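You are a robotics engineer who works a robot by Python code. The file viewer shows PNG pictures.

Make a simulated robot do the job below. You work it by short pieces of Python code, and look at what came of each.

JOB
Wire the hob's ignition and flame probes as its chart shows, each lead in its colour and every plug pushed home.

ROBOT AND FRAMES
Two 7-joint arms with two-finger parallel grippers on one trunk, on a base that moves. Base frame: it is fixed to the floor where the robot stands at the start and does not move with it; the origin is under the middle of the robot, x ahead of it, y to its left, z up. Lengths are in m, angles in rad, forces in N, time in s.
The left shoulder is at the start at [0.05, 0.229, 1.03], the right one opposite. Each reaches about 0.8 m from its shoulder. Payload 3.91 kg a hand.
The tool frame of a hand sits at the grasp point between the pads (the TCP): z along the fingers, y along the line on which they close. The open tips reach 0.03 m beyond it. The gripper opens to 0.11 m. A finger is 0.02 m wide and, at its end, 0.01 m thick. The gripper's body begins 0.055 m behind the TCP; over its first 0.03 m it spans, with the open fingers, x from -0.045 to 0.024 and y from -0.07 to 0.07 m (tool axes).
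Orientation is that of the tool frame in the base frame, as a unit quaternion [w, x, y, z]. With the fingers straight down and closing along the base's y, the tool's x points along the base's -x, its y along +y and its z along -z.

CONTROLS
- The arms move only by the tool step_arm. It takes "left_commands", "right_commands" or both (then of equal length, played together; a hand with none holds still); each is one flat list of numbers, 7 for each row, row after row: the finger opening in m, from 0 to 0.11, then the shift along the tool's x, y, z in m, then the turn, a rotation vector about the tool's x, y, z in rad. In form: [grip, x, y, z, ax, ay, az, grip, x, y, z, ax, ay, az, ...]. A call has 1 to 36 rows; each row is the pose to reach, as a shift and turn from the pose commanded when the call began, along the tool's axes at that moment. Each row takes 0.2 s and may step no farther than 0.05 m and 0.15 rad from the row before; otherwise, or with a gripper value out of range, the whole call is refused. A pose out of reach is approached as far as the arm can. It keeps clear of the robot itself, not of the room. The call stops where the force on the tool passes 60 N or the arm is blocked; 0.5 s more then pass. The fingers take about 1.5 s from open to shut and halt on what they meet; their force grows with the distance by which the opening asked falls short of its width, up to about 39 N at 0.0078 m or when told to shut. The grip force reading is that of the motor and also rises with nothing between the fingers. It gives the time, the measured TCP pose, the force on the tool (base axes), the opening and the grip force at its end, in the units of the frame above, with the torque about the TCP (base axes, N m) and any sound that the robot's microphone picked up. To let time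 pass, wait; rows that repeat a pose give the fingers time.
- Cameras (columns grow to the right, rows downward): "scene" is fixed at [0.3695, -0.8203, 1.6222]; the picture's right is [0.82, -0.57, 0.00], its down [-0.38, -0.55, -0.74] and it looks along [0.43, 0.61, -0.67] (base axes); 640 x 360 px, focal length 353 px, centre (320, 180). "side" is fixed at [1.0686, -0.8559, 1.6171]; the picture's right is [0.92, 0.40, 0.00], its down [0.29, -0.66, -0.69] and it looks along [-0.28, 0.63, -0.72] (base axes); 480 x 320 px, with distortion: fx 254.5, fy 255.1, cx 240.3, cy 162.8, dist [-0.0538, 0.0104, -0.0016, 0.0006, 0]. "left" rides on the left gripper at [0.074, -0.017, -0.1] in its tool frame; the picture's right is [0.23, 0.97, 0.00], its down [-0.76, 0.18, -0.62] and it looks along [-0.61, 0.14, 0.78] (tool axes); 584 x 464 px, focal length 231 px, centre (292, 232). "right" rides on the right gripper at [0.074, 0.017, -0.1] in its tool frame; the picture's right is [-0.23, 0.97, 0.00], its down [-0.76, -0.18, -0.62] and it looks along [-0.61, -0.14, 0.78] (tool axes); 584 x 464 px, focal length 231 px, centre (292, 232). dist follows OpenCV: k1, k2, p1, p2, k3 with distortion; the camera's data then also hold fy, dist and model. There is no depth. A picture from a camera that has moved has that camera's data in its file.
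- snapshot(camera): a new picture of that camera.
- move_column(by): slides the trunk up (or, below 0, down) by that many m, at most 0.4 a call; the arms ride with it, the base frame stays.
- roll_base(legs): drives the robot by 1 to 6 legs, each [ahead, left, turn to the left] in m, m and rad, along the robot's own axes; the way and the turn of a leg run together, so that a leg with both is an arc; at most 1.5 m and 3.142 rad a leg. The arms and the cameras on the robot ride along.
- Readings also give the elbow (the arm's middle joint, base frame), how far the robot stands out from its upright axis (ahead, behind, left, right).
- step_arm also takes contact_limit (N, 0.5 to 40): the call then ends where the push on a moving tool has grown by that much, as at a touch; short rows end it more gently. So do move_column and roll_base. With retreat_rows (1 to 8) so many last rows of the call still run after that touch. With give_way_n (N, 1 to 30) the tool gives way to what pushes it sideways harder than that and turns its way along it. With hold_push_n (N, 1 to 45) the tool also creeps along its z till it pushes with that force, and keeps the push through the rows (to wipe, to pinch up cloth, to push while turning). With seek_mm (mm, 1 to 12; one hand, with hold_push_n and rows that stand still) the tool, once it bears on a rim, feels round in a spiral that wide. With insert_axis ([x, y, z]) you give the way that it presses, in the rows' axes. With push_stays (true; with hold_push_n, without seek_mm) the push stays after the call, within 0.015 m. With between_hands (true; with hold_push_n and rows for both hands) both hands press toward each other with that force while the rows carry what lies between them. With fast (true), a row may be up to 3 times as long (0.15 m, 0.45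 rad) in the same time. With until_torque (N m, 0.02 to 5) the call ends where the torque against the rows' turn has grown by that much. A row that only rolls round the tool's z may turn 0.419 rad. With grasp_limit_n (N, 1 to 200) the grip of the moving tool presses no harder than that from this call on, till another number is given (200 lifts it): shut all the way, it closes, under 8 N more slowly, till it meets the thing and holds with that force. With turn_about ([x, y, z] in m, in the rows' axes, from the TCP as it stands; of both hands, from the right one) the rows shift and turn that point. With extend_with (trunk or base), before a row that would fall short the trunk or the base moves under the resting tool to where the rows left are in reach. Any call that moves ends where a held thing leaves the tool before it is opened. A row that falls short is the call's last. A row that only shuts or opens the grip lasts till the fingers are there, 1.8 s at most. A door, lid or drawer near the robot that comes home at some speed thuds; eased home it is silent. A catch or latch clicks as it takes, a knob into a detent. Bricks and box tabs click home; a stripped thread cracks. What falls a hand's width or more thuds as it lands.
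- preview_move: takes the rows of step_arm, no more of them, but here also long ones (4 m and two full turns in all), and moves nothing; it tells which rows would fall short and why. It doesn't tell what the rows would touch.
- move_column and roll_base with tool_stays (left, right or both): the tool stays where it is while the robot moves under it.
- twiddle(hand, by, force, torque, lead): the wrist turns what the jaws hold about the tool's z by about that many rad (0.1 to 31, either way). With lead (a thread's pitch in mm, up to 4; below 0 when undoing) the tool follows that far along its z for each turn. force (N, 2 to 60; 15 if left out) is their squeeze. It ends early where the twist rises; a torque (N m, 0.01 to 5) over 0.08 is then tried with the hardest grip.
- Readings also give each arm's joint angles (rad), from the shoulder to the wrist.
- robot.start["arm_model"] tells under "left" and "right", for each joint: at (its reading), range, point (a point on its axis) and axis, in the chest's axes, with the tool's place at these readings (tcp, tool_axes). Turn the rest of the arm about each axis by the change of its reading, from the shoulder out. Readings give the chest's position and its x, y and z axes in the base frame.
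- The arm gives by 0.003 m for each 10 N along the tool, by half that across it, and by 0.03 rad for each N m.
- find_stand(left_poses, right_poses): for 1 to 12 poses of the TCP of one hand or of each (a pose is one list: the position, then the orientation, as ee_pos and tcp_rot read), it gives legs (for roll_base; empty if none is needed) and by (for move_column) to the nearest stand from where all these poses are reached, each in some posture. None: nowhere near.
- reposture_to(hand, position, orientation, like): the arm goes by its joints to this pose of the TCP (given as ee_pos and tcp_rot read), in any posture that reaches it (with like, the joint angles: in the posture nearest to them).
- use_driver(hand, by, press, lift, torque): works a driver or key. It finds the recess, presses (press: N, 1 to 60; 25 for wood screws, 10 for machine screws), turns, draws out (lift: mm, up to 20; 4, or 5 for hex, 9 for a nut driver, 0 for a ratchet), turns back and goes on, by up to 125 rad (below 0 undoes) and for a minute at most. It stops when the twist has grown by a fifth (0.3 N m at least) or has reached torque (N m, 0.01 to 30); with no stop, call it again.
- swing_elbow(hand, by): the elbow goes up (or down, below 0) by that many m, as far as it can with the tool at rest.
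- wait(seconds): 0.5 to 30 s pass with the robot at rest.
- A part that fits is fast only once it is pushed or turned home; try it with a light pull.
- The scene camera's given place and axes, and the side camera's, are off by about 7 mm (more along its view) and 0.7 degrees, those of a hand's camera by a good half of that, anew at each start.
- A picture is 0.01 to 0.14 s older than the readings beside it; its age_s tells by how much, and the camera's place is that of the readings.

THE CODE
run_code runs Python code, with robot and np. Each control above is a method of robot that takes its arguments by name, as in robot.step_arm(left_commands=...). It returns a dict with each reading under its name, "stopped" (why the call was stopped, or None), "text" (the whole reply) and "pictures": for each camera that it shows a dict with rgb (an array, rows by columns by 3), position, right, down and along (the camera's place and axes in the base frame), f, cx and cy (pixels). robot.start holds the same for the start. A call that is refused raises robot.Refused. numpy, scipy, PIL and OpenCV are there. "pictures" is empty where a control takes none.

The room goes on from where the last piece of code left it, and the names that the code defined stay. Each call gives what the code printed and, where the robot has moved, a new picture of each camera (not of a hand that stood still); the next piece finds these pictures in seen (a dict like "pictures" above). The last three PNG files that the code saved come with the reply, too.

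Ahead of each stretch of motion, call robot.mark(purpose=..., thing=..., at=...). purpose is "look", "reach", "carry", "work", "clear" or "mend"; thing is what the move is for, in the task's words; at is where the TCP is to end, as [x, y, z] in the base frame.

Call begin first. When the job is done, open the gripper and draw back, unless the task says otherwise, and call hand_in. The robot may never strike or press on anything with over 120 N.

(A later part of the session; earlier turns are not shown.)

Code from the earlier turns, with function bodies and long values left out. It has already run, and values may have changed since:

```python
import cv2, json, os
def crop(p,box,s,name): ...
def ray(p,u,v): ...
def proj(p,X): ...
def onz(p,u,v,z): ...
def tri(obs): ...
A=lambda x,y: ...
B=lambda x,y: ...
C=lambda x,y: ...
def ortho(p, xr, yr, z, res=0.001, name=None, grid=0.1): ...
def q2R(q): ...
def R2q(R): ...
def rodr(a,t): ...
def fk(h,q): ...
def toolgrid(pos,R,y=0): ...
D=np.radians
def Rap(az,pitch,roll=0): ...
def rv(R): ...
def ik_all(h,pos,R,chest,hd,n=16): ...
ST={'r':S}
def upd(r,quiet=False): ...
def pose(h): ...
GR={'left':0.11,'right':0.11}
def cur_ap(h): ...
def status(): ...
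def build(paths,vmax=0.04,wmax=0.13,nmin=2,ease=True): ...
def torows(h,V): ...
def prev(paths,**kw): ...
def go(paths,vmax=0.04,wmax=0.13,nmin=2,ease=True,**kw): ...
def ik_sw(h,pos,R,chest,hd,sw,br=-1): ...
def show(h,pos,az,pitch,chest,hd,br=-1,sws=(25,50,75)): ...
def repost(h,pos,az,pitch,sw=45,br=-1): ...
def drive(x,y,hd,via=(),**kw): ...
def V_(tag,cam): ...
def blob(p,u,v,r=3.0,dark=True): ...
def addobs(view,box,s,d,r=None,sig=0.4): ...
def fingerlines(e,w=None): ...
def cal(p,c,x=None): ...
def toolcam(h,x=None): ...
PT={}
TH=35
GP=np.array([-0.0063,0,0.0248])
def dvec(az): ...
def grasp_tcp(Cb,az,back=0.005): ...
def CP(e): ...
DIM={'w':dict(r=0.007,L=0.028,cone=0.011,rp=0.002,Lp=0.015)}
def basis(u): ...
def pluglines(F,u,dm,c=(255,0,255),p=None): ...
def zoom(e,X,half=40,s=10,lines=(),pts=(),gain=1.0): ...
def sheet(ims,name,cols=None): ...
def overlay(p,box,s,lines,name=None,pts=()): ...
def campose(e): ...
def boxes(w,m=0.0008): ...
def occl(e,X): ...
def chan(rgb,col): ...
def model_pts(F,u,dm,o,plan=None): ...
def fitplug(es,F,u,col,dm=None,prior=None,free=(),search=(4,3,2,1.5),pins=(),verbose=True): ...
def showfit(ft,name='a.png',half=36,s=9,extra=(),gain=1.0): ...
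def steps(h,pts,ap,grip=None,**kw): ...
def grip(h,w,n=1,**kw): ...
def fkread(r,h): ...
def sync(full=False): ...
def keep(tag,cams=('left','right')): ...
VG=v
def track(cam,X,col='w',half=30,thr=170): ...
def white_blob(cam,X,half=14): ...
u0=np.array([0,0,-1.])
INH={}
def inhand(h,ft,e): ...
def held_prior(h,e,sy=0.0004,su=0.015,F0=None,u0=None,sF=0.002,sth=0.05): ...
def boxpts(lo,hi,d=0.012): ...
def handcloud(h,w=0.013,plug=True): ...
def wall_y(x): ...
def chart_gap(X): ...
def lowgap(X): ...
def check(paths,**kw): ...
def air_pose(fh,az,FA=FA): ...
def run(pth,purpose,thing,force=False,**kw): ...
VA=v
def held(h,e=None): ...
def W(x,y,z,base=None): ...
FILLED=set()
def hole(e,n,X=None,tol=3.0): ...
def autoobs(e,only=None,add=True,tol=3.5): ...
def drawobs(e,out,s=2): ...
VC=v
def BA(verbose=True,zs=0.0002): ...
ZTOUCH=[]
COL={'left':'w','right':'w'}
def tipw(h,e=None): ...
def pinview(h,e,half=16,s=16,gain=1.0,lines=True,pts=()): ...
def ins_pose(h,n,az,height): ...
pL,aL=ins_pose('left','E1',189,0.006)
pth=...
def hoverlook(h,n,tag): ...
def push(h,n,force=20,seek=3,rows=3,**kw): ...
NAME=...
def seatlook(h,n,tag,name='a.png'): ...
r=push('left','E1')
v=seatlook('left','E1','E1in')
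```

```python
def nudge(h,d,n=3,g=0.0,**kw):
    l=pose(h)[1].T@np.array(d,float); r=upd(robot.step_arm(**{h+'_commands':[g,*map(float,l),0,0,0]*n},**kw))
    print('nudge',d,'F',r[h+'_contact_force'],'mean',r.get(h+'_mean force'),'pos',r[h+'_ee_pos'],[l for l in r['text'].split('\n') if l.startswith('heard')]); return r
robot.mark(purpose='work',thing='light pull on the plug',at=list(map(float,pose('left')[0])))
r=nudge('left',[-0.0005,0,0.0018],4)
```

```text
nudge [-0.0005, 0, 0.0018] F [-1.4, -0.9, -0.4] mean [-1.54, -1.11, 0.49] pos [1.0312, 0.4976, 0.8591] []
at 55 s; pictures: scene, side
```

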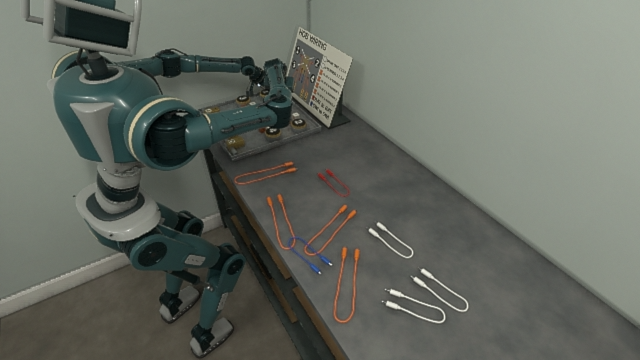

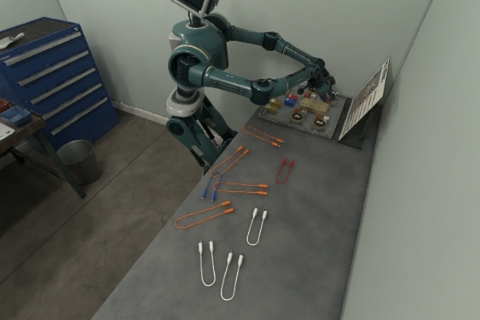

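```python
r=nudge('left',[0,0,0.0013],4)
```

```text
nudge [0, 0, 0.0013] F [-1.5, -2.4, -1.7] mean [-1.72, -2.54, -2.17] pos [1.0312, 0.4976, 0.8591] []
at 56 s; pictures: scene, side
```

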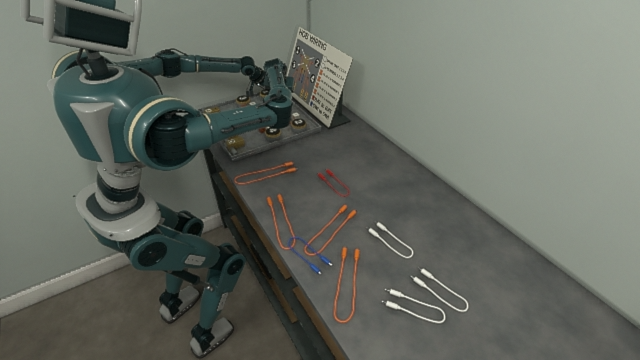

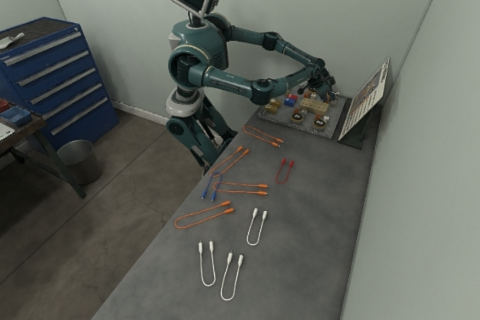

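```python
FILLED.add('E1')
def release(h,n,w=0.025,back=0.045):
    p,R=pose(h); robot.mark(purpose='clear',thing='plug in socket '+NAME[n],at=list(map(float,p-back*R[:,2])))
    dn=R.T@np.array([0,0,-0.001])
    r=upd(robot.step_arm(**{h+'_commands':[w,*map(float,dn),0,0,0]*3})); GR[h]=w
    print('opened',r[h+'_gripper_width'],r[h+'_contact_force']); sync(); return p-back*R[:,2]
b=release('left','E1'); aL=cur_ap('left')
pR,aR=ins_pose('right','S1',-138,0.006)
pth={'left':[(b,aL,0.025),([0.99,0.52,1.02],(189,115),0.03),([0.985,0.525,1.04],(189,112),0.03)],'right':[(None,None,0),(pR+[-0.012,-0.03,0.035],(-136,125),0),(pR,aR,0)]}
pth={k:pth[k] for k in('right','left')}
r=run(pth,'carry',"the first white lead to socket 1 of the spark unit",vmax=0.028)
if r: v=hoverlook('right','S1','S1hover')
```

```text
opened 0.0245 [0.2, -0.5, -0.3]
min hand-hand 0.048 (row 4) wall 0.086 chart 0.117 low 0.006 | plug span max 0.181 end 0.181
10 rows: every row is in reach
left [0.9842 0.5234 1.0385] ap [188.7 112.    0.1] w 0.0297 gf 0.0 F [0.2, 0.3, -0.3] q [ 1.67  0.36 -1.46  0.86  1.4  -1.38  0.4 ] elb [0.62  0.566 1.164]
right [1.0022 0.4215 0.8802] ap [-137.9  125.1   -0.2] w 0.0109 gf 39.4 F [0.9, -0.7, -0.5] q [ 1.35 -0.18 -1.45  0.56  1.13 -0.88  0.34] elb [0.742 0.106 1.069]
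t 59.3 base [0.3694, 0.1686, 0.26] chest [0.37, 0.169, 1.1356] out [0.708, 0.295, 0.382, 0.295]
right S1hover {'E2': ([-0.6, 0.2], 140), 'E3': ([-0.2, -0.8], 116), 'T1': ([-0.8, -0.7], 61), 'T2': ([-0.6, 0.4], 100), 'T3': ([0.2, -0.9], 42), 'S1': ([-0.7, -0.3], 112), 'S2': ([-0.5, -0.1], 124), 'S3': ([-0.4, -0.2], 120), 'S4': ([-0.4, 0.0], 125)}
   right tip minus hole (mm) [ 0.66 -0.79  6.46]
left S1hover {'T1': ([-1.3, -0.5], 61)}
  model: tip minus hole [-0.04 -1.09  6.46] axis [ 0.0002  0.0052 -1.    ]
at 59 s; pictures: scene, right, left, side, a.png
```

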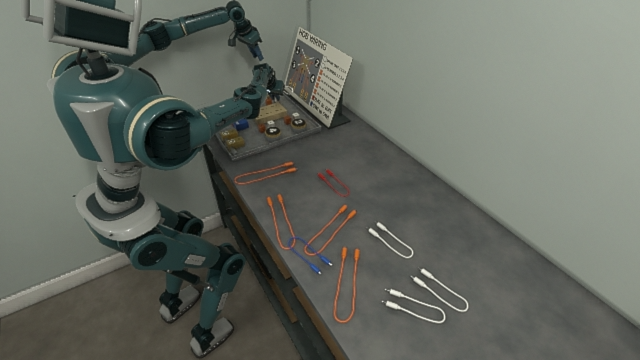

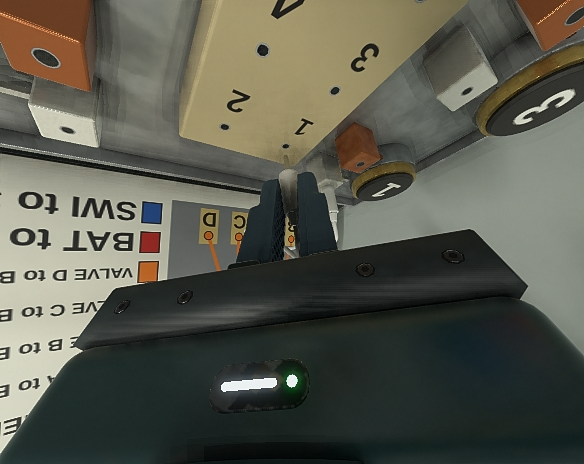

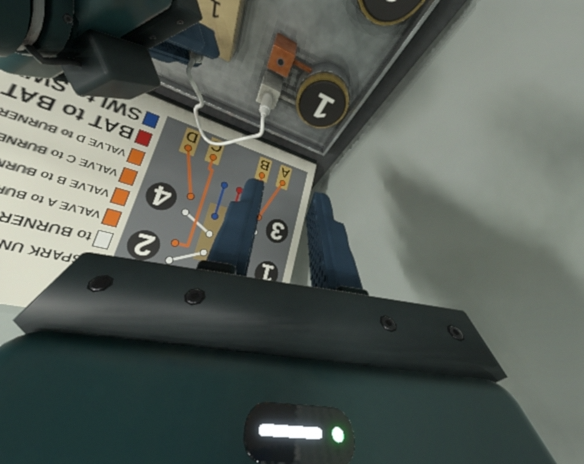

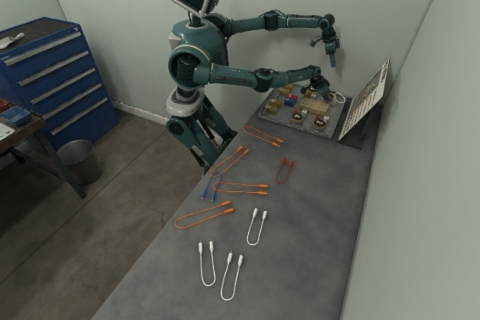

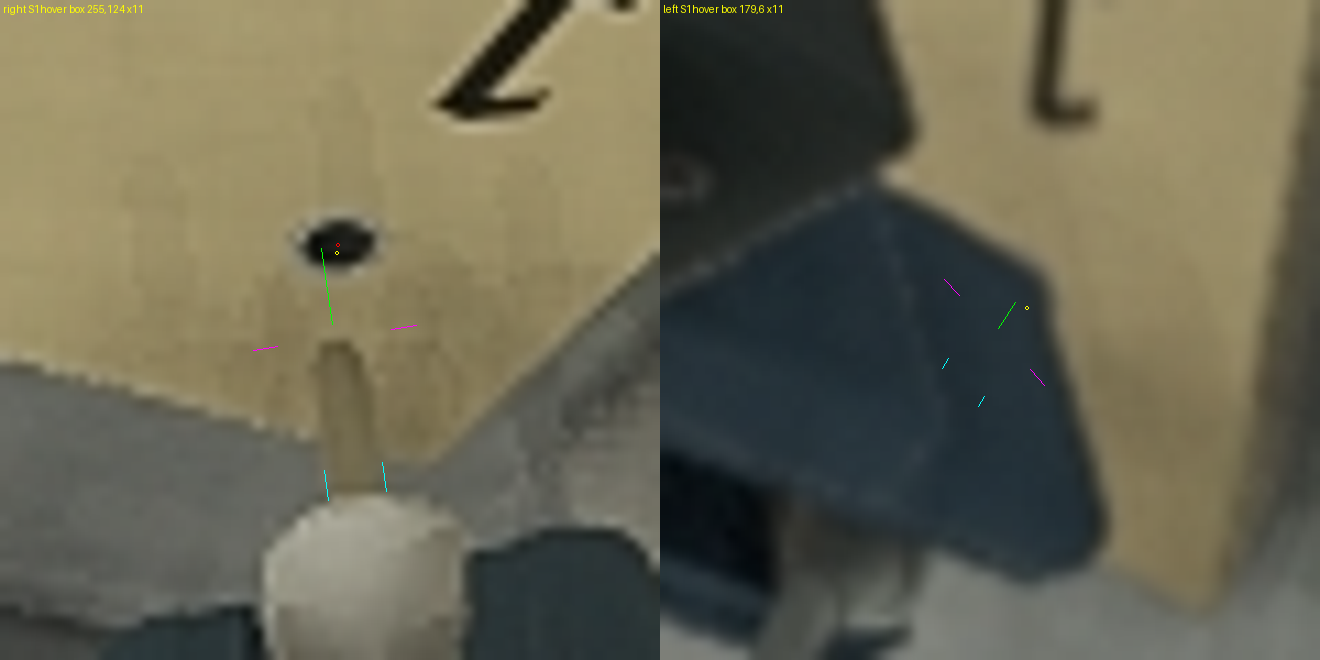

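```python
def plug_in(h,n,corr,down=0.0035,force=20):
    robot.mark(purpose='carry',thing='plug to socket '+NAME[n],at=list(map(float,pose(h)[0]+[corr[0]/1000,corr[1]/1000,-down])))
    if np.hypot(*corr[:2])>0.45:
        l=pose(h)[1].T@np.array([corr[0]/1000,corr[1]/1000,-down]); upd(robot.step_arm(**{h+'_commands':[0,*map(float,l),0,0,0]})); sync()
    r=push(h,n,force); snap='snap' in r['text'] or 'click' in r['text']; dz=held(h)[0][2]-PT[n][2]
    if not snap or dz>0.002: print('NOT SURE: snap',snap,'gap',dz); return False
    return pull(h,n,r)
def pull(h,n,r):
    F=np.array(r[h+'_contact_force']); z0=r[h+'_ee_pos'][2]
    robot.mark(purpose='work',thing='light pull on the plug in socket '+NAME[n],at=list(map(float,pose(h)[0])))
    up=float(np.clip((max(F[2],0)+2.3)/2200,0.001,0.0045))
    r=nudge(h,[F[0]*0.00012,F[1]*0.00012,up],4); Fz=r[h+'_mean force'][2]; rise=r[h+'_ee_pos'][2]-z0
    if Fz>-1.2 and rise<0.001:
        r=nudge(h,[0,0,float((Fz+2.2)/2200)],4); Fz=r[h+'_mean force'][2]; rise=r[h+'_ee_pos'][2]-z0
    ok=Fz<-1.0 and rise<0.0012; print('pull',Fz,'rise',round(rise,4),'HOLDS' if ok else 'CHECK'); return ok
ok=plug_in('right','S1',[-0.5,0.8]); v=seatlook('right','S1','S1in')
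```

```text
STOPPED: stopped in row 3 (right hand): it sank and bears again, or is held from two sides; the commanded pose is now the measured one
time: 64.4
right_ee_pos: [1.0006, 0.4224, 0.8579]
right_contact_force: [-2.9, -2.2, 4.1]
right_mean force: [0.13, -0.42, 6.85]
right_ft_torque: [-0.09, 0.12, 0.03]
right_gripper_width: 0.0109
right_grip_force: 38.8
right joints allow a turn about the tool's z of: [2.793, -3.316]
the right tool went since the first touch: [-0.0009, -0.0006, -0.0062]
heard: snap
stops so far: 1
stopped in row 3 (right hand): it sank and bears again, or is held from two sides; the commanded pose is now the measured one
face minus socket (mm) [-0.84  0.18 -0.39]
nudge [np.float64(-0.000348), np.float64(-0.000264), 0.002909090909090909] F [-2.1, -1.8, -2.8] mean [-1.47, -1.46, -1.76] pos [1.0007, 0.4225, 0.858] []
pull -1.76 rise 0.0001 HOLDS
at 65 s; pictures: scene, right, side, a.png
```

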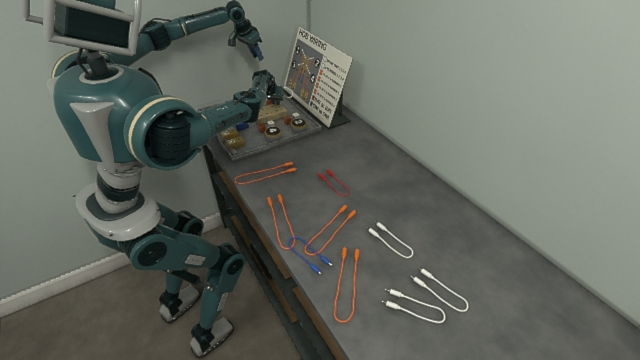

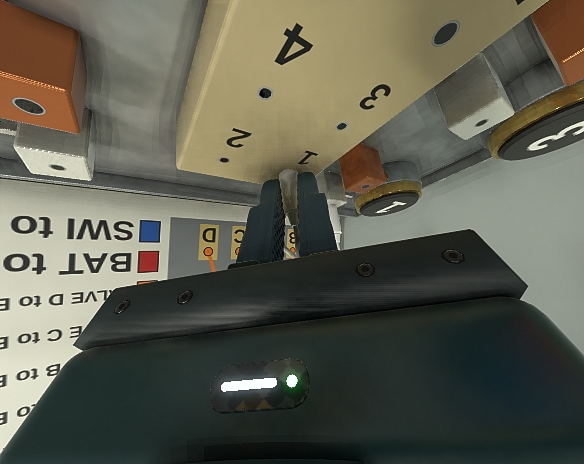

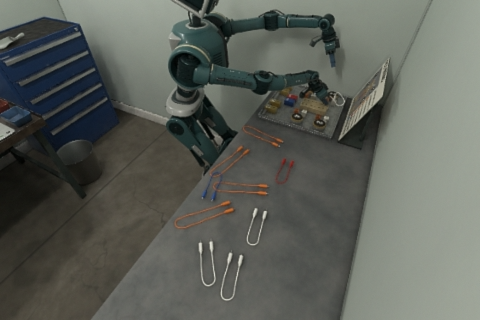

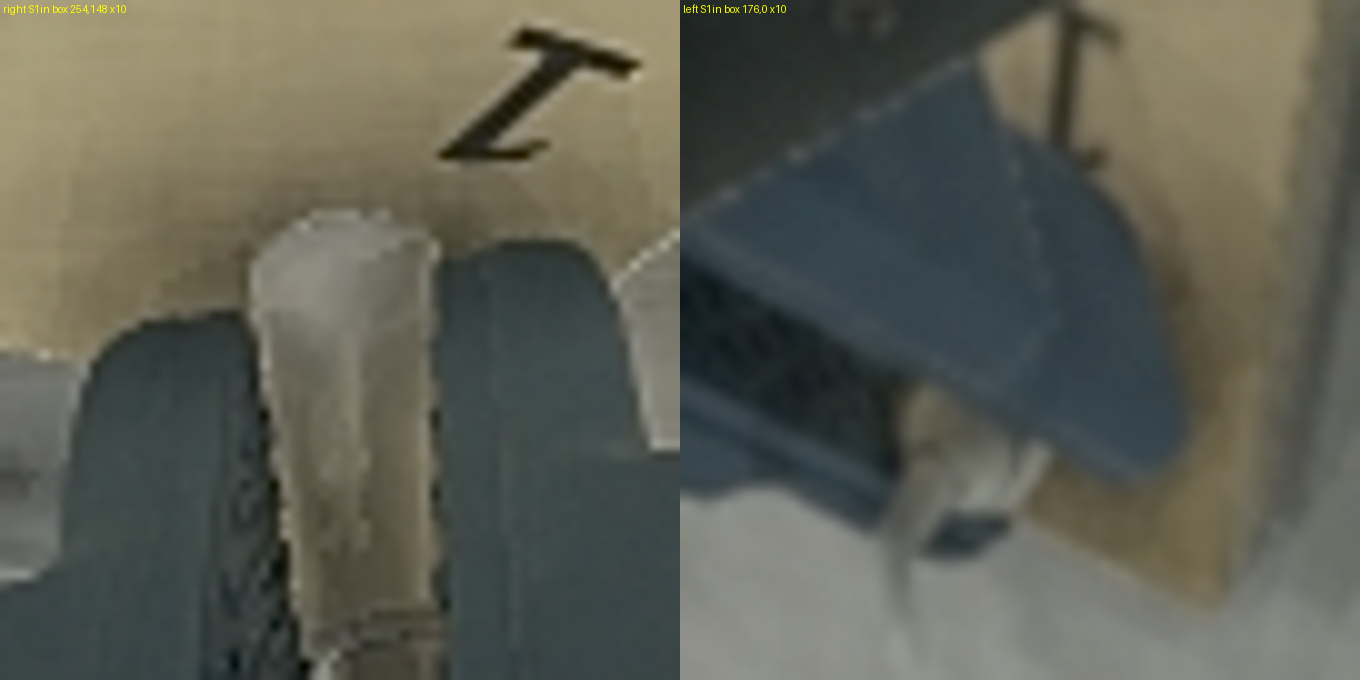

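```python
FILLED.add('S1'); ZTOUCH.append((0.8241,0.0005))
b=release('right','S1'); aR=cur_ap('right'); BA(False)
def shift_to(Xw,base):
    """where a hand must stand now to be at Xw after the drive to base"""
    bx,by,bh=base; d=rodr(np.array([0,0,1.]),-D(bh))@np.array([Xw[0]-bx,Xw[1]-by,0]); return W(d[0],d[1],Xw[2])
base=(0.335,-0.35,15); c=PT['w2b'].copy(); c[2]=0.7865
pre=grasp_tcp(c,95)+[0,0,0.17]; now=shift_to(pre,base); print(pre,now)
r=run({'right':[(b,aR,0.025),([0.955,0.33,1.0],(-155,112),0.027),(now,(-265,35),0.028)]},'reach','the second white lead')
v=keep('W1done',('left','right','scene','side'))
crop(v['scene']['p'],(180,15,370,175),5,'a.png'); crop(v['side']['p'],(250,50,400,160),6,'b.png')
```

```text
opened 0.0248 [-0.6, 0.3, -0.6]
[ 0.907  -0.3685  0.9759] [0.9414 0.1491 0.9759]
min hand-hand 0.070 (row 4) wall 0.087 chart 0.141 low 0.012 | plug span max 0.393 end 0.393
26 rows: every row is in reach
left [0.985  0.5235 1.039 ] ap [188.7 112.1   0.1] w 0.0297 gf 0.0 F [0.0, 0.3, 0.2] q [ 1.67  0.36 -1.46  0.86  1.4  -1.38  0.4 ] elb [0.62  0.565 1.166]
right [0.9419 0.1474 0.9754] ap [-264.9   35.3   -0.2] w 0.0269 gf 0.1 F [-1.1, -1.1, -0.1] q [ 1.01  0.79 -0.85  1.46  1.91 -1.22  2.17] elb [ 0.724 -0.187  1.022]
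t 71.4 base [0.3694, 0.1686, 0.26] chest [0.3697, 0.1685, 1.1331] out [0.708, 0.295, 0.382, 0.511]
at 71 s; pictures: scene, right, side, a.png, b.png
```

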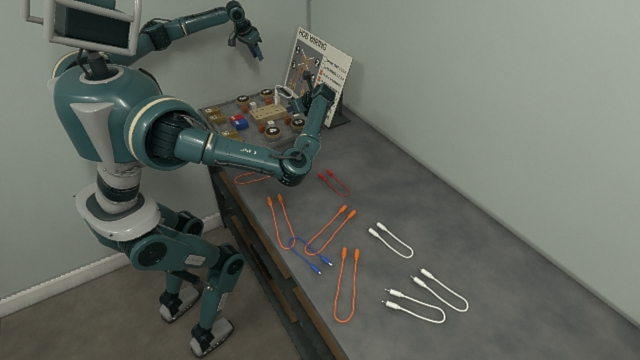

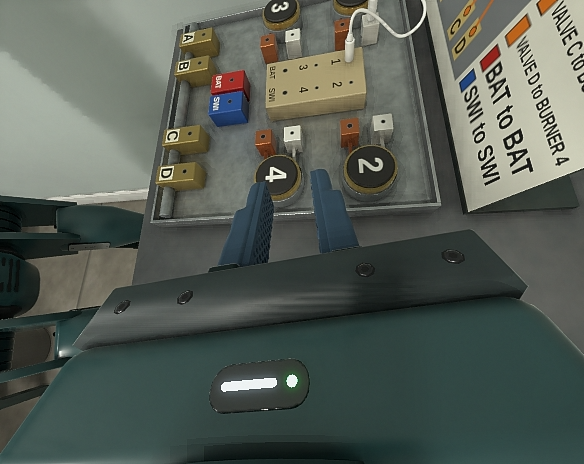

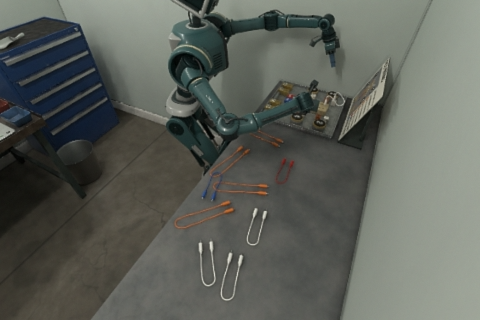

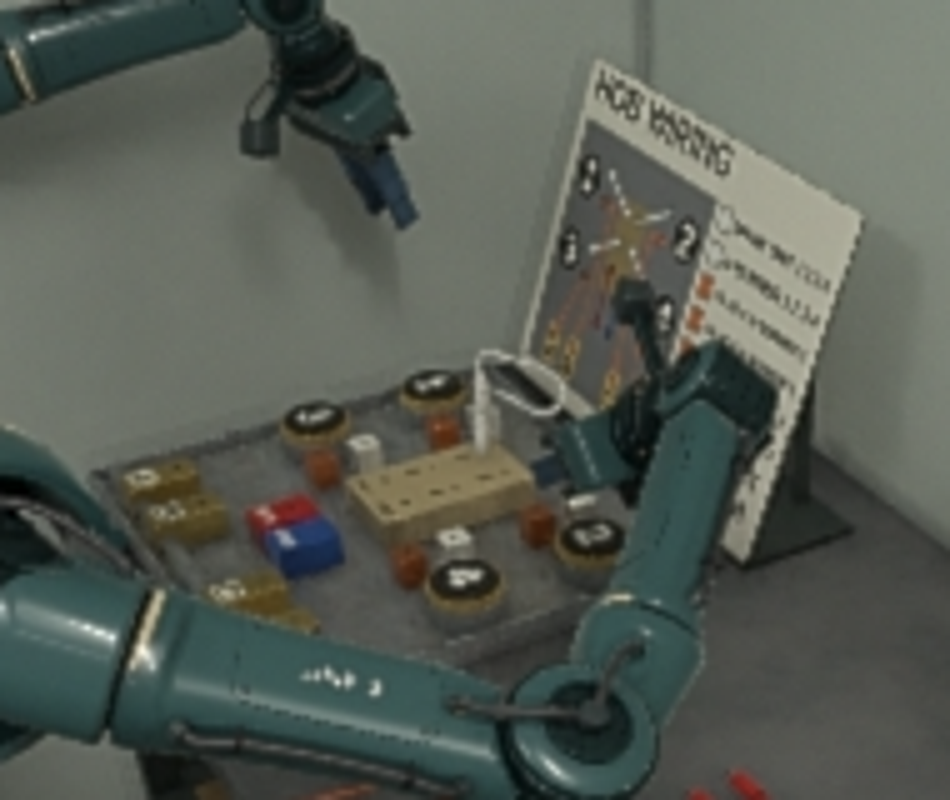

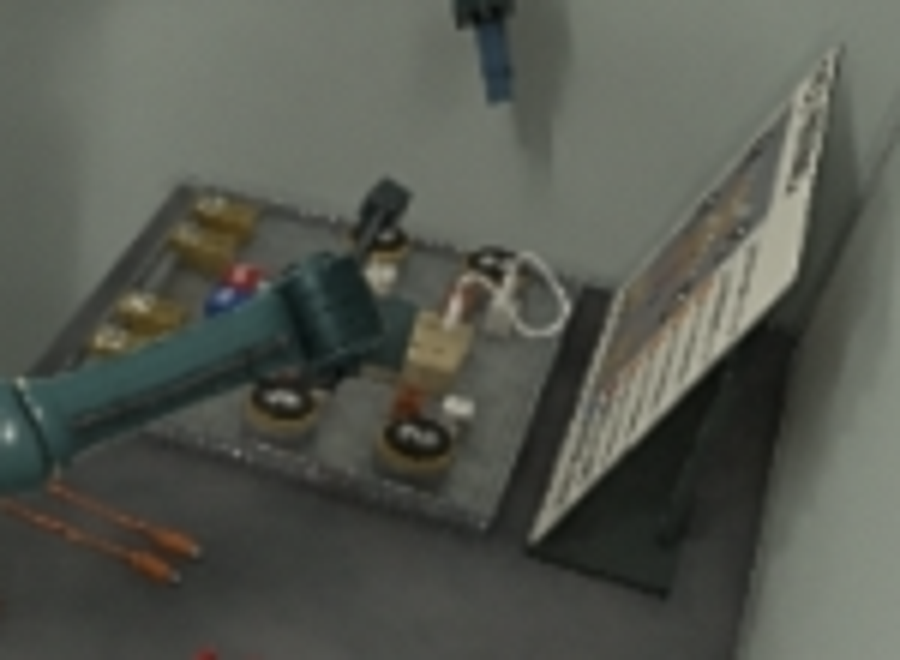

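```python
autoobs(v['right']); BA(False); print(PT['C'],PT['D'])
robot.mark(purpose='reach',thing='the second white lead',at=list(map(float,pre)))
r=drive(*base); status()
def table_fit(es,c,az,col,free=(),dm=None,search=(4,3,2,1.5)):
    dm=dm or DIM[col]; u=dvec(az); z=0.7803+dm['r']; F=np.array([c[0],c[1],z])+dm['L']/2*u
    ft=fitplug(es,F,u,col,dm=dm,free=free,search=search,prior=lambda F,u:[(F[2]-z)/0.0004,u[2]/0.01])
    ft['az']=np.degrees(np.arctan2(ft['u'][1],ft['u'][0])); print('az',ft['az']); return ft
v=keep('w2pre',('left','right','scene','side'))
ft=table_fit([v['right']],PT['w2b'],95,'w'); showfit(ft,'a.png',30,10)
```

```text
right W1done {'E2': ([-1.1, -0.8], 147), 'E3': ([-0.9, -1.3], 149), 'E4': ([-0.7, -0.8], 169), 'T1': ([-1.0, -1.1], 78), 'T2': ([-1.1, -0.8], 88), 'T3': ([-0.8, -1.2], 74), 'T4': ([-0.7, -0.9], 91), 'S2': ([-1.1, -1.0], 125), 'S3': ([-0.9, -1.0], 128), 'S4': ([-1.0, -1.0], 130), 'SB': ([-0.9, -1.1], 132), 'SS': ([-0.8, -1.0], 130), 'BAT': ([-0.7, -1.0], 76), 'SWI': ([-0.7, -1.1], 71), 'A': ([-0.8, -1.3], 68), 'B': ([-0.7, -1.3], 78), 'C': ([-0.1, -0.9], 85), 'D': ([0.3, -0.4], 94)}
[0.7642 0.3545 0.8243] [0.7609 0.2896 0.8243]
drove [[-0.167, -0.492, 0.002]] -> [0.338, -0.3444, 0.262] in 4.9 s
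left [0.9483 0.0103 1.0391] ap [189.1 112.1   0. ] w 0.0297 gf 0.0 F [-0.5, 0.0, 0.3] q [ 1.67  0.36 -1.46  0.86  1.4  -1.38  0.4 ] elb [0.585 0.05  1.164]
right [ 0.9081 -0.3657  0.9749] ap [-264.8   34.8   -0.2] w 0.0269 gf 0.1 F [0.0, -0.4, -0.6] q [ 1.    0.78 -0.84  1.45  1.91 -1.22  2.16] elb [ 0.695 -0.703  1.019]
t 76.3 base [0.338, -0.3444, 0.262] chest [0.335, -0.3471, 1.1341] out [0.708, 0.295, 0.382, 0.51]
fit F [ 0.9038 -0.3342  0.7865] u [-0.0872  0.9962  0.    ] n [0] rms 0.00 sd mm [10.  10.   0.4] deg [28.6  0.6] {}
az 95.0
at 76 s; pictures: scene, right, left, side, a.png
```

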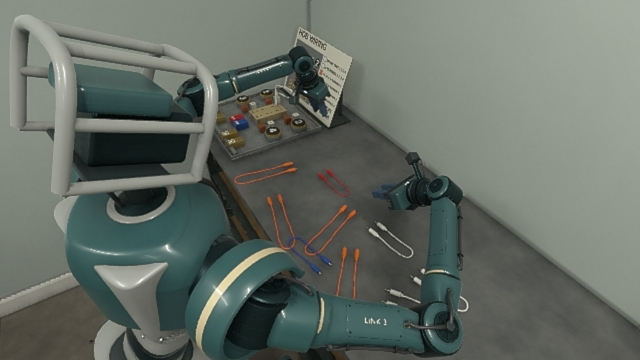

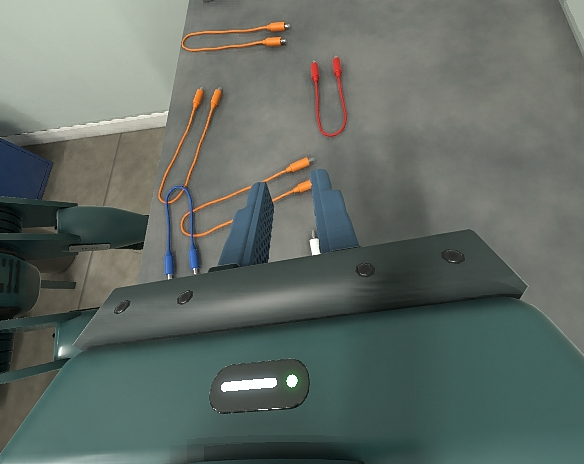

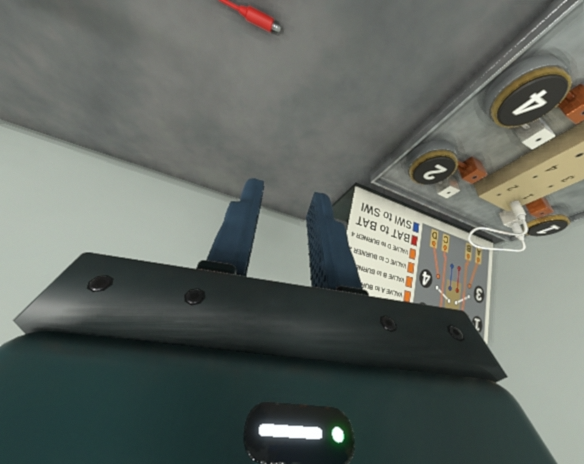

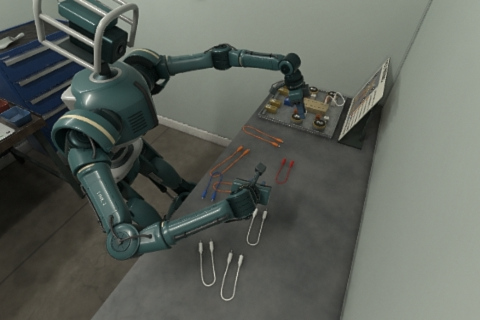

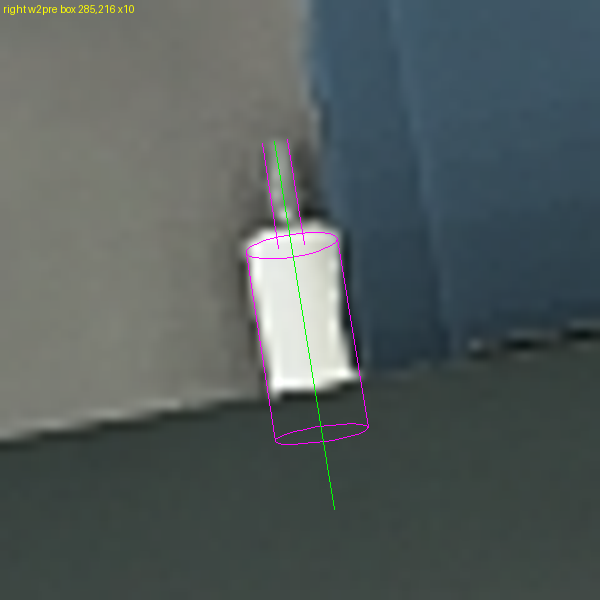

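```python
tc=toolcam('right')
for uv in ((80,348),(470,231)):
    o,d=ray(tc,*uv); print('body edge',o+d*(0.023-o[0])/d[0])
def boxes(w,m=0.0008):
    B=[]
    for s in (-1,1):
        for z0,z1,th in ((0.008,0.030,0.0102),(-0.04,0.012,0.017)):
            ys=sorted([s*(w/2+0.0012),s*(w/2+th+m)]); B.append((np.array([-0.01-m,ys[0],z0]),np.array([0.01+m,ys[1],z1+m])))
        ys=sorted([s*(w/2+0.001),s*(w/2+0.02)]); B.append((np.array([-0.012,ys[0],-0.056]),np.array([0.012,ys[1],-0.039])))
    B.append((np.array([-0.026,-0.058,-0.10]),np.array([0.0233,0.058,-0.0545]))); B.append((np.array([-0.046,-0.03,-0.11]),np.array([0.0,0.03,-0.055])))
    return B
ft=table_fit([v['right'],v['scene']],PT['w2b'],95,'w'); showfit(ft,'b.png',24,10)
def table_tcp(ft,az,back=None,clear=0.0006):
    dm=ft['dm']; u=dvec(az); R=Rap(az,TH)
    G=ft['F']-(back or 0.018)*u; T=G-R@GP; T[2]=0.7803+0.0254+clear; return T
def near(a,ref): return a+360*np.round((ref-a)/360)
az=near(ft['az'],-265); tgt=table_tcp(ft,az); print(tgt)
pth={'right':[(tgt+[0,0,0.03],(az,35),0.027),(tgt,(az,35),0.027)],'left':[([0.775,-0.24,1.01],(172,122),0.034),([0.745,-0.29,1.0],(168,123),0.034)]}
r=run(pth,'reach','the second white lead',vmax=0.035)
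def table_check(h,ft,tag):
    v=keep(tag); f2=table_fit([v[h]],ft['F']-ft['dm']['L']/2*ft['u'],ft['az'],ft['col'],dm=ft['dm']); F,u=inhand(h,f2,v[h]); showfit(f2,'a.png',40,8)
    print('s %.1f t %.1f'%(1000*(F[0]*0.5736+F[2]*0.8192),1000*(F[0]*0.8192-F[2]*0.5736)),'corner z',(v[h]['pos']+v[h]['R']@np.array([-0.01,0,0.03]))[2]); return v,f2
if r: v,f2=table_check('right',ft,'w2down')
```

```text
body edge [ 0.023  -0.0512 -0.0752]
body edge [ 0.023   0.054  -0.0562]
fit F [ 0.9036 -0.3331  0.7869] u [-0.1096  0.994  -0.0026] n [26, 42] rms 0.34 sd mm [0.24 0.21 0.41] deg [1.1 0.6] {}
az 96.2903909359067
[ 0.9074 -0.3676  0.8063]
min hand-hand 0.153 (row 10) wall 0.615 chart 9.000 low -0.000 | plug span max 0.386 end 0.268
13 rows: every row is in reach
left [ 0.7452 -0.291   0.9997] ap [168.  122.9  -0.2] w 0.0338 gf 0.0 F [-0.9, 0.3, 0.1] q [ 1.63  0.27 -1.53  2.02  1.09 -1.44  1.31] elb [0.597 0.029 1.152]
right [ 0.9077 -0.3689  0.805 ] ap [-263.7   35.     0. ] w 0.0269 gf 0.1 F [0.4, -0.9, 2.1] q [ 0.77  0.65 -0.86  1.18  1.89 -1.12  1.77] elb [ 0.671 -0.675  0.956]
t 79.3 base [0.338, -0.3446, 0.262] chest [0.3342, -0.3473, 1.1322] out [0.598, 0.295, 0.346, 0.475]
fit F [ 0.9036 -0.3337  0.7864] u [-0.1095  0.994   0.0012] n [42] rms 0.24 sd mm [0.12 0.27 0.43] deg [0.3 0.6] {}
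az 96.28530786741204
right in hand F [ 4.1689  0.147  39.4197] u [ 0.5746 -0.0005  0.8185] theta 35.1 tip [12.7875  0.1396 51.6965]
s 34.7 t -19.2 corner z 0.7801549837473288
at 79 s; pictures: scene, right, left, side, b.png, a.png
```

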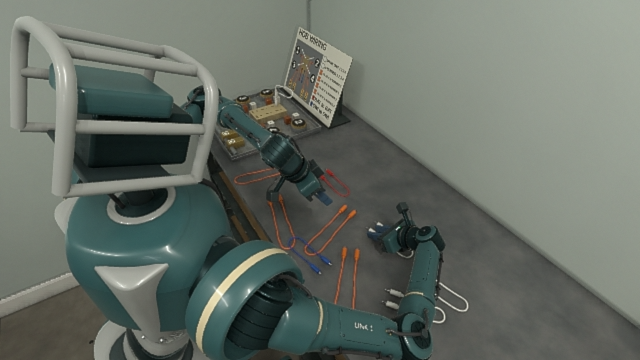

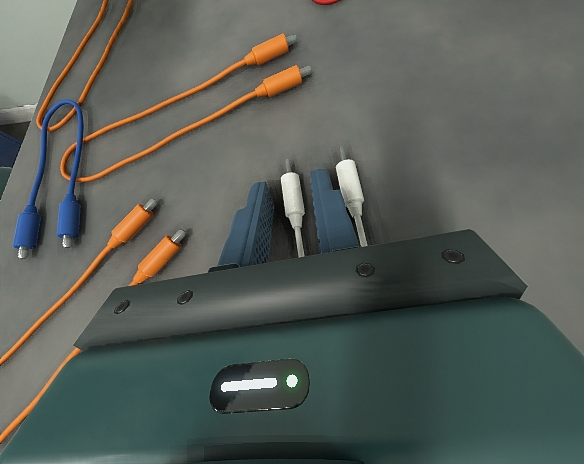

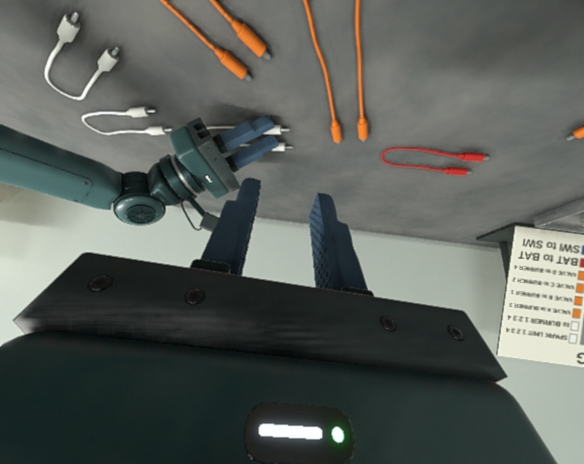

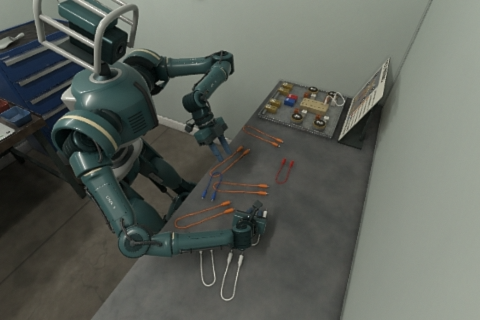

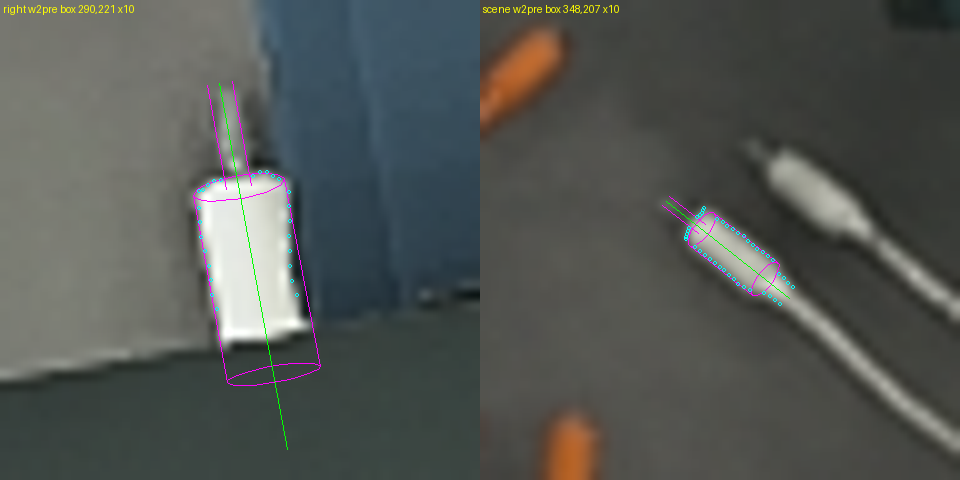

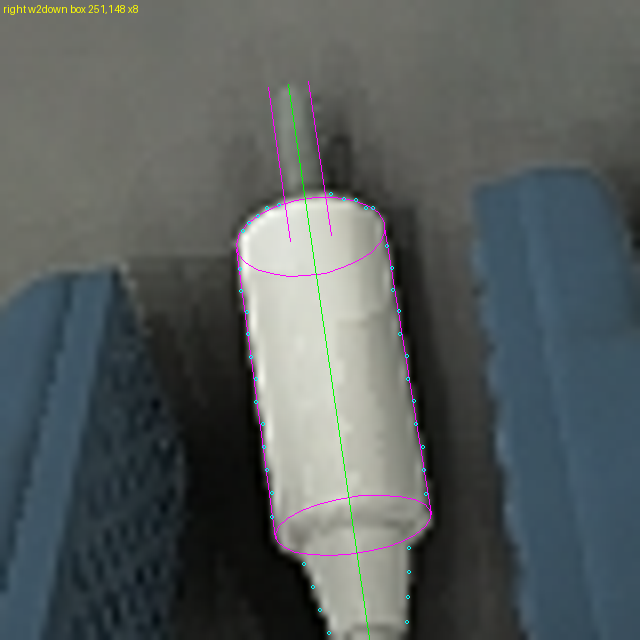

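```python
def take(h,ft,thing):
    robot.mark(purpose='reach',thing=thing,at=list(map(float,pose(h)[0])))
    p,R=pose(h); F=R.T@(ft['F']-p); u=R.T@ft['u']; G=F-0.018*u; u[1]=0; u/=np.linalg.norm(u); G[1]=0
    INH[h]=(G+0.018*u,u); COL[h]=ft['col']
    r=grip(h,0.0); print('grip',r[h+'_gripper_width'],r[h+'_grip_force'],r[h+'_contact_force'],'INH',INH[h]); sync(); return r
def hang_find(holder,tag,col,drop,cams):
    """coarse search for the hanging plug by colour in several views, then the edge fit"""
    v=keep(tag,('left','right','scene','side')); p,R=pose(holder); dm=DIM[col]
    c0=p-0.05*dvec(cur_ap(holder)[0])-[0,0,drop]
    g=np.stack(np.meshgrid(np.arange(-0.06,0.0601,0.003),np.arange(-0.06,0.0601,0.003),np.arange(-0.05,0.0501,0.003)),-1).reshape(-1,3)+c0
    tot=np.zeros(len(g))
    for c in cams:
        e=v[c]; P=CP(e); ch=cv2.GaussianBlur(chan(e['p']['rgb'],col),(0,0),0.6)
        side=np.cross([0,0,1.],c0-P['position']); side/=np.linalg.norm(side)
        def val(off):
            uv=proj(P,g+off)-0.5; return ch[np.clip(np.round(uv[:,1]).astype(int),0,ch.shape[0]-1),np.clip(np.round(uv[:,0]).astype(int),0,ch.shape[1]-1)]
        ins=np.min([val(s*side*dm['r']*0.5+[0,0,z]) for s in(-1,1) for z in(-0.008,0.008)],0)
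        out=np.mean([val(s*side*dm['r']*1.9) for s in(-1,1)]+[val(np.array([0,0,-0.03]))],0)
        tot+=np.clip(ins-out,-20,70)
    X=g[tot.argmax()]; print('coarse',X,'rel',X-c0,tot.max()); u0=np.array([0,0,-1.])
    fh=fitplug([v[c] for c in cams],X+dm['L']/2*u0,u0,col,search=(4,3,2,1.5,1.5),prior=lambda F,u:u[:2]/0.15)
    showfit(fh,'a.png',24,10); return v,fh
take('right',f2,'the second white lead'); p0=pose('right')[0]
r=run({'right':[(p0+[0,-0.003,0.05],(az,35),0),([0.9,-0.345,1.02],(-261,40),0),([0.885,-0.325,1.18],(-258,45),0)]},'carry','the second white lead',vmax=0.028)
if r:
    upd(robot.wait(seconds=2.5)); v,fh=hang_find('right','w2hang','w',0.247,('left','scene','side'))
```

```text
grip 0.0107 38.7 [0.6, 0.1, 0.1] INH (array([0.0042, 0.    , 0.0394]), array([0.5746, 0.    , 0.8185]))
min hand-hand 0.112 (row 7) wall 0.899 chart 9.000 low 0.008 | plug span max 0.262 end 0.204
16 rows: every row is in reach
left [ 0.7454 -0.291   0.9997] ap [167.9 122.7  -0.1] w 0.0338 gf 0.1 F [-0.1, 0.1, -0.2] q [ 1.62  0.27 -1.53  2.02  1.09 -1.43  1.31] elb [0.597 0.029 1.152]
right [ 0.8838 -0.3251  1.18  ] ap [-258.    44.8    0.1] w 0.0107 gf 38.7 F [0.2, -0.3, -0.6] q [ 1.54  0.56 -0.87  1.28  1.9  -1.64  2.47] elb [ 0.743 -0.633  1.14 ]
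t 83.8 base [0.338, -0.3446, 0.262] chest [0.3345, -0.3473, 1.1339] out [0.591, 0.295, 0.346, 0.456]
coarse [ 0.8765 -0.3914  0.9698] rel [-0.018 -0.018  0.037] 107.61743545532227
fit F [ 0.8826 -0.3839  0.949 ] u [-0.1393 -0.0837 -0.9867] n [0, 42, 8] rms 0.28 sd mm [3.66 3.28 4.7 ] deg [3.1 3.4] {}
at 86 s; pictures: scene, right, side, a.png
```

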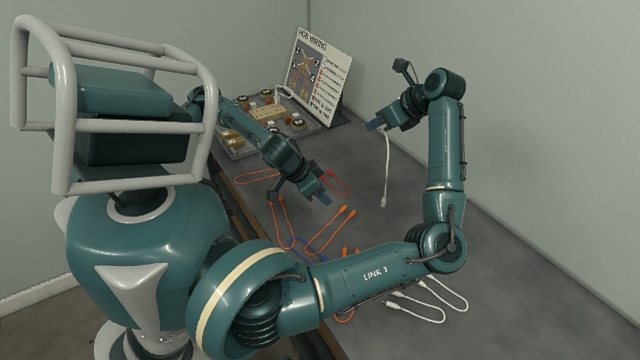

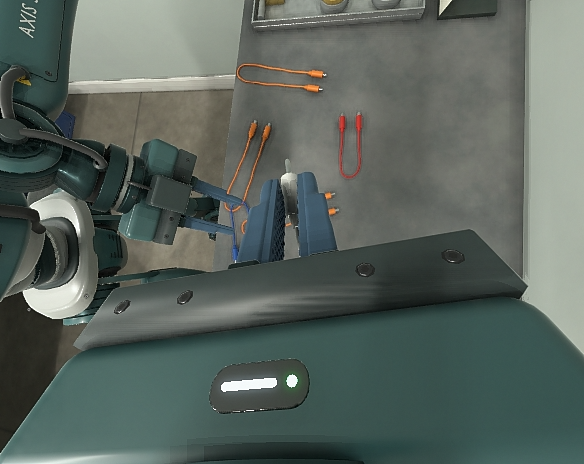

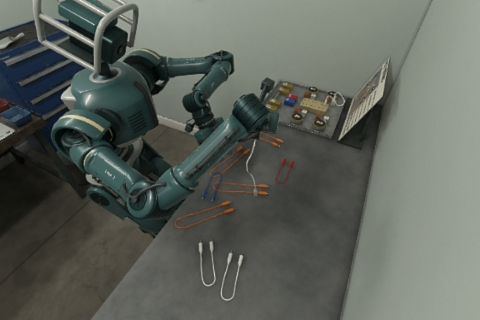

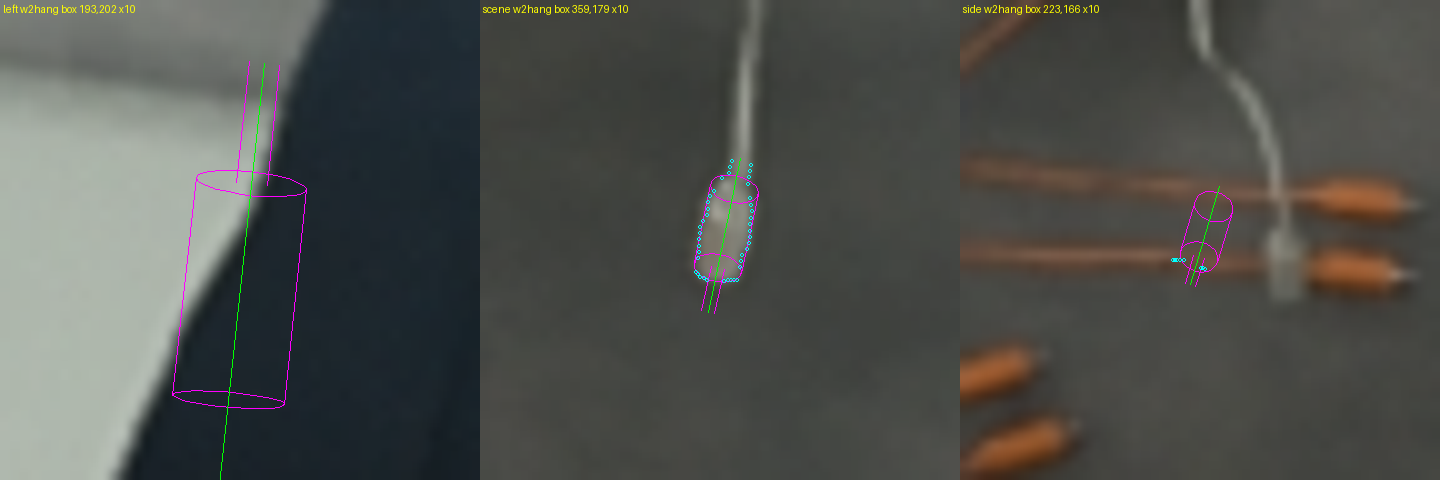

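```python
X,er=tri([(CP(v['scene']),383.3,202.3),(CP(v['side']),255.6,192.7)]); print(X,er)
v=keep('w2hang',('left','right','scene','side'))
fh=fitplug([v[c] for c in('scene','side')],X+0.013*u0,u0,'w',search=(2,2,1.5,1.5),prior=lambda F,u:u[:2]/0.15)
ims=showfit(fh,None,16,14); ims.append(zoom(v['left'],fh['F'],45,5,pluglines(fh['F'],fh['u'],DIM['w'],p=CP(v['left'])))); sheet(ims,'a.png')
```

```text
[ 0.906  -0.3635  0.9317] [0.0001, 0.0001]
fit F [ 0.9071 -0.3627  0.9181] u [ 0.0857  0.1028 -0.991 ] n [42, 41] rms 0.25 sd mm [0.38 0.49 0.63] deg [1.5 1.2] {}
at 86 s; pictures: a.png
```

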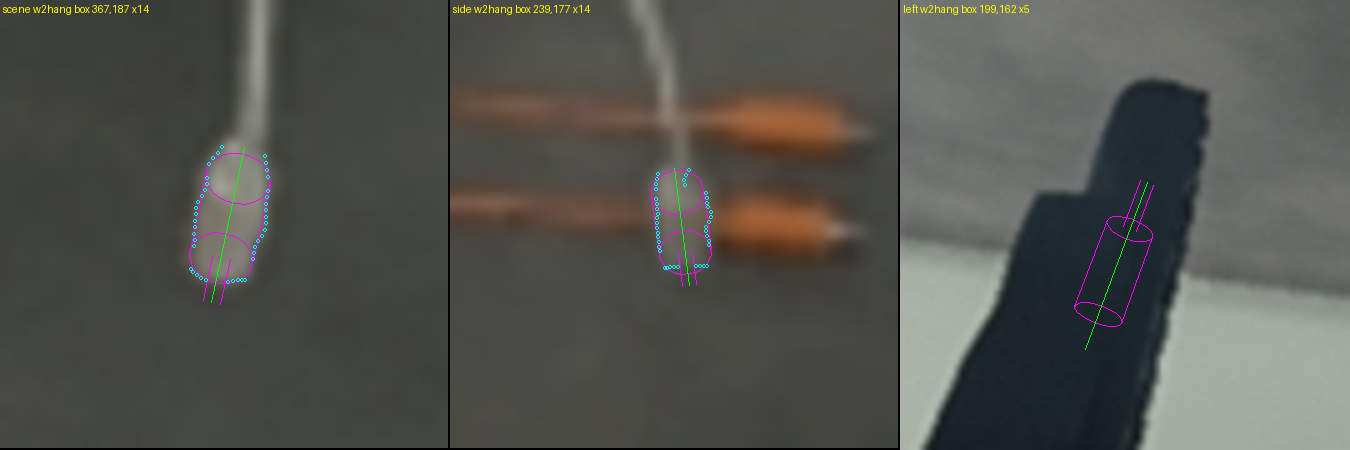

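```python
def air_check(h,fh,tag,cams=('scene','side')):
    v=keep(tag,('left','right','scene','side')); inhand(h,fh,v[h])
    sheet([zoom(v[c],fh['F']-0.008*fh['u'],hf,s,pluglines(fh['F'],fh['u'],fh['dm'],p=CP(v[c]))) for c,hf,s in [(h,42,7)]+[(c,21,14) for c in cams]],'a.png'); return v
azL=168; tg,pt=air_pose(fh,azL); print(tg,pt)
r=run({'left':[(tg+0.06*dvec(azL)+[0,0,0.005],(azL,pt),0.034),(tg+0.025*dvec(azL),(azL,pt),0.033),(tg,(azL,pt),0.032)]},'reach',"the second white lead's other plug",vmax=0.028)
if r: v=air_check('left',fh,'w2air')
```

```text
[ 0.8909 -0.3593  0.9519] 128.60777568815175
min hand-hand 0.046 (row 8) wall 0.904 chart 9.000 low 0.141 | plug span max 0.210 end 0.210
9 rows: every row is in reach
left [ 0.8905 -0.3597  0.9515] ap [168.1 128.8   0.2] w 0.0328 gf 0.1 F [0.5, -0.6, -0.2] q [ 1.51 -0.06 -1.61  1.34  0.94 -1.14  1.08] elb [ 0.629 -0.067  1.116]
right [ 0.8834 -0.3244  1.1805] ap [-258.    44.8    0.1] w 0.0107 gf 39.6 F [0.6, 1.0, -0.1] q [ 1.55  0.57 -0.89  1.28  1.92 -1.62  2.46] elb [ 0.746 -0.636  1.143]
t 88.6 base [0.338, -0.3446, 0.262] chest [0.3348, -0.3485, 1.1366] out [0.592, 0.295, 0.295, 0.458]
left in hand F [ 7.6734  0.4459 36.8032] u [0.5703 0.1222 0.8123] theta 35.1 tip [16.2279  2.2789 48.9876]
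at 89 s; pictures: scene, left, side, a.png
```

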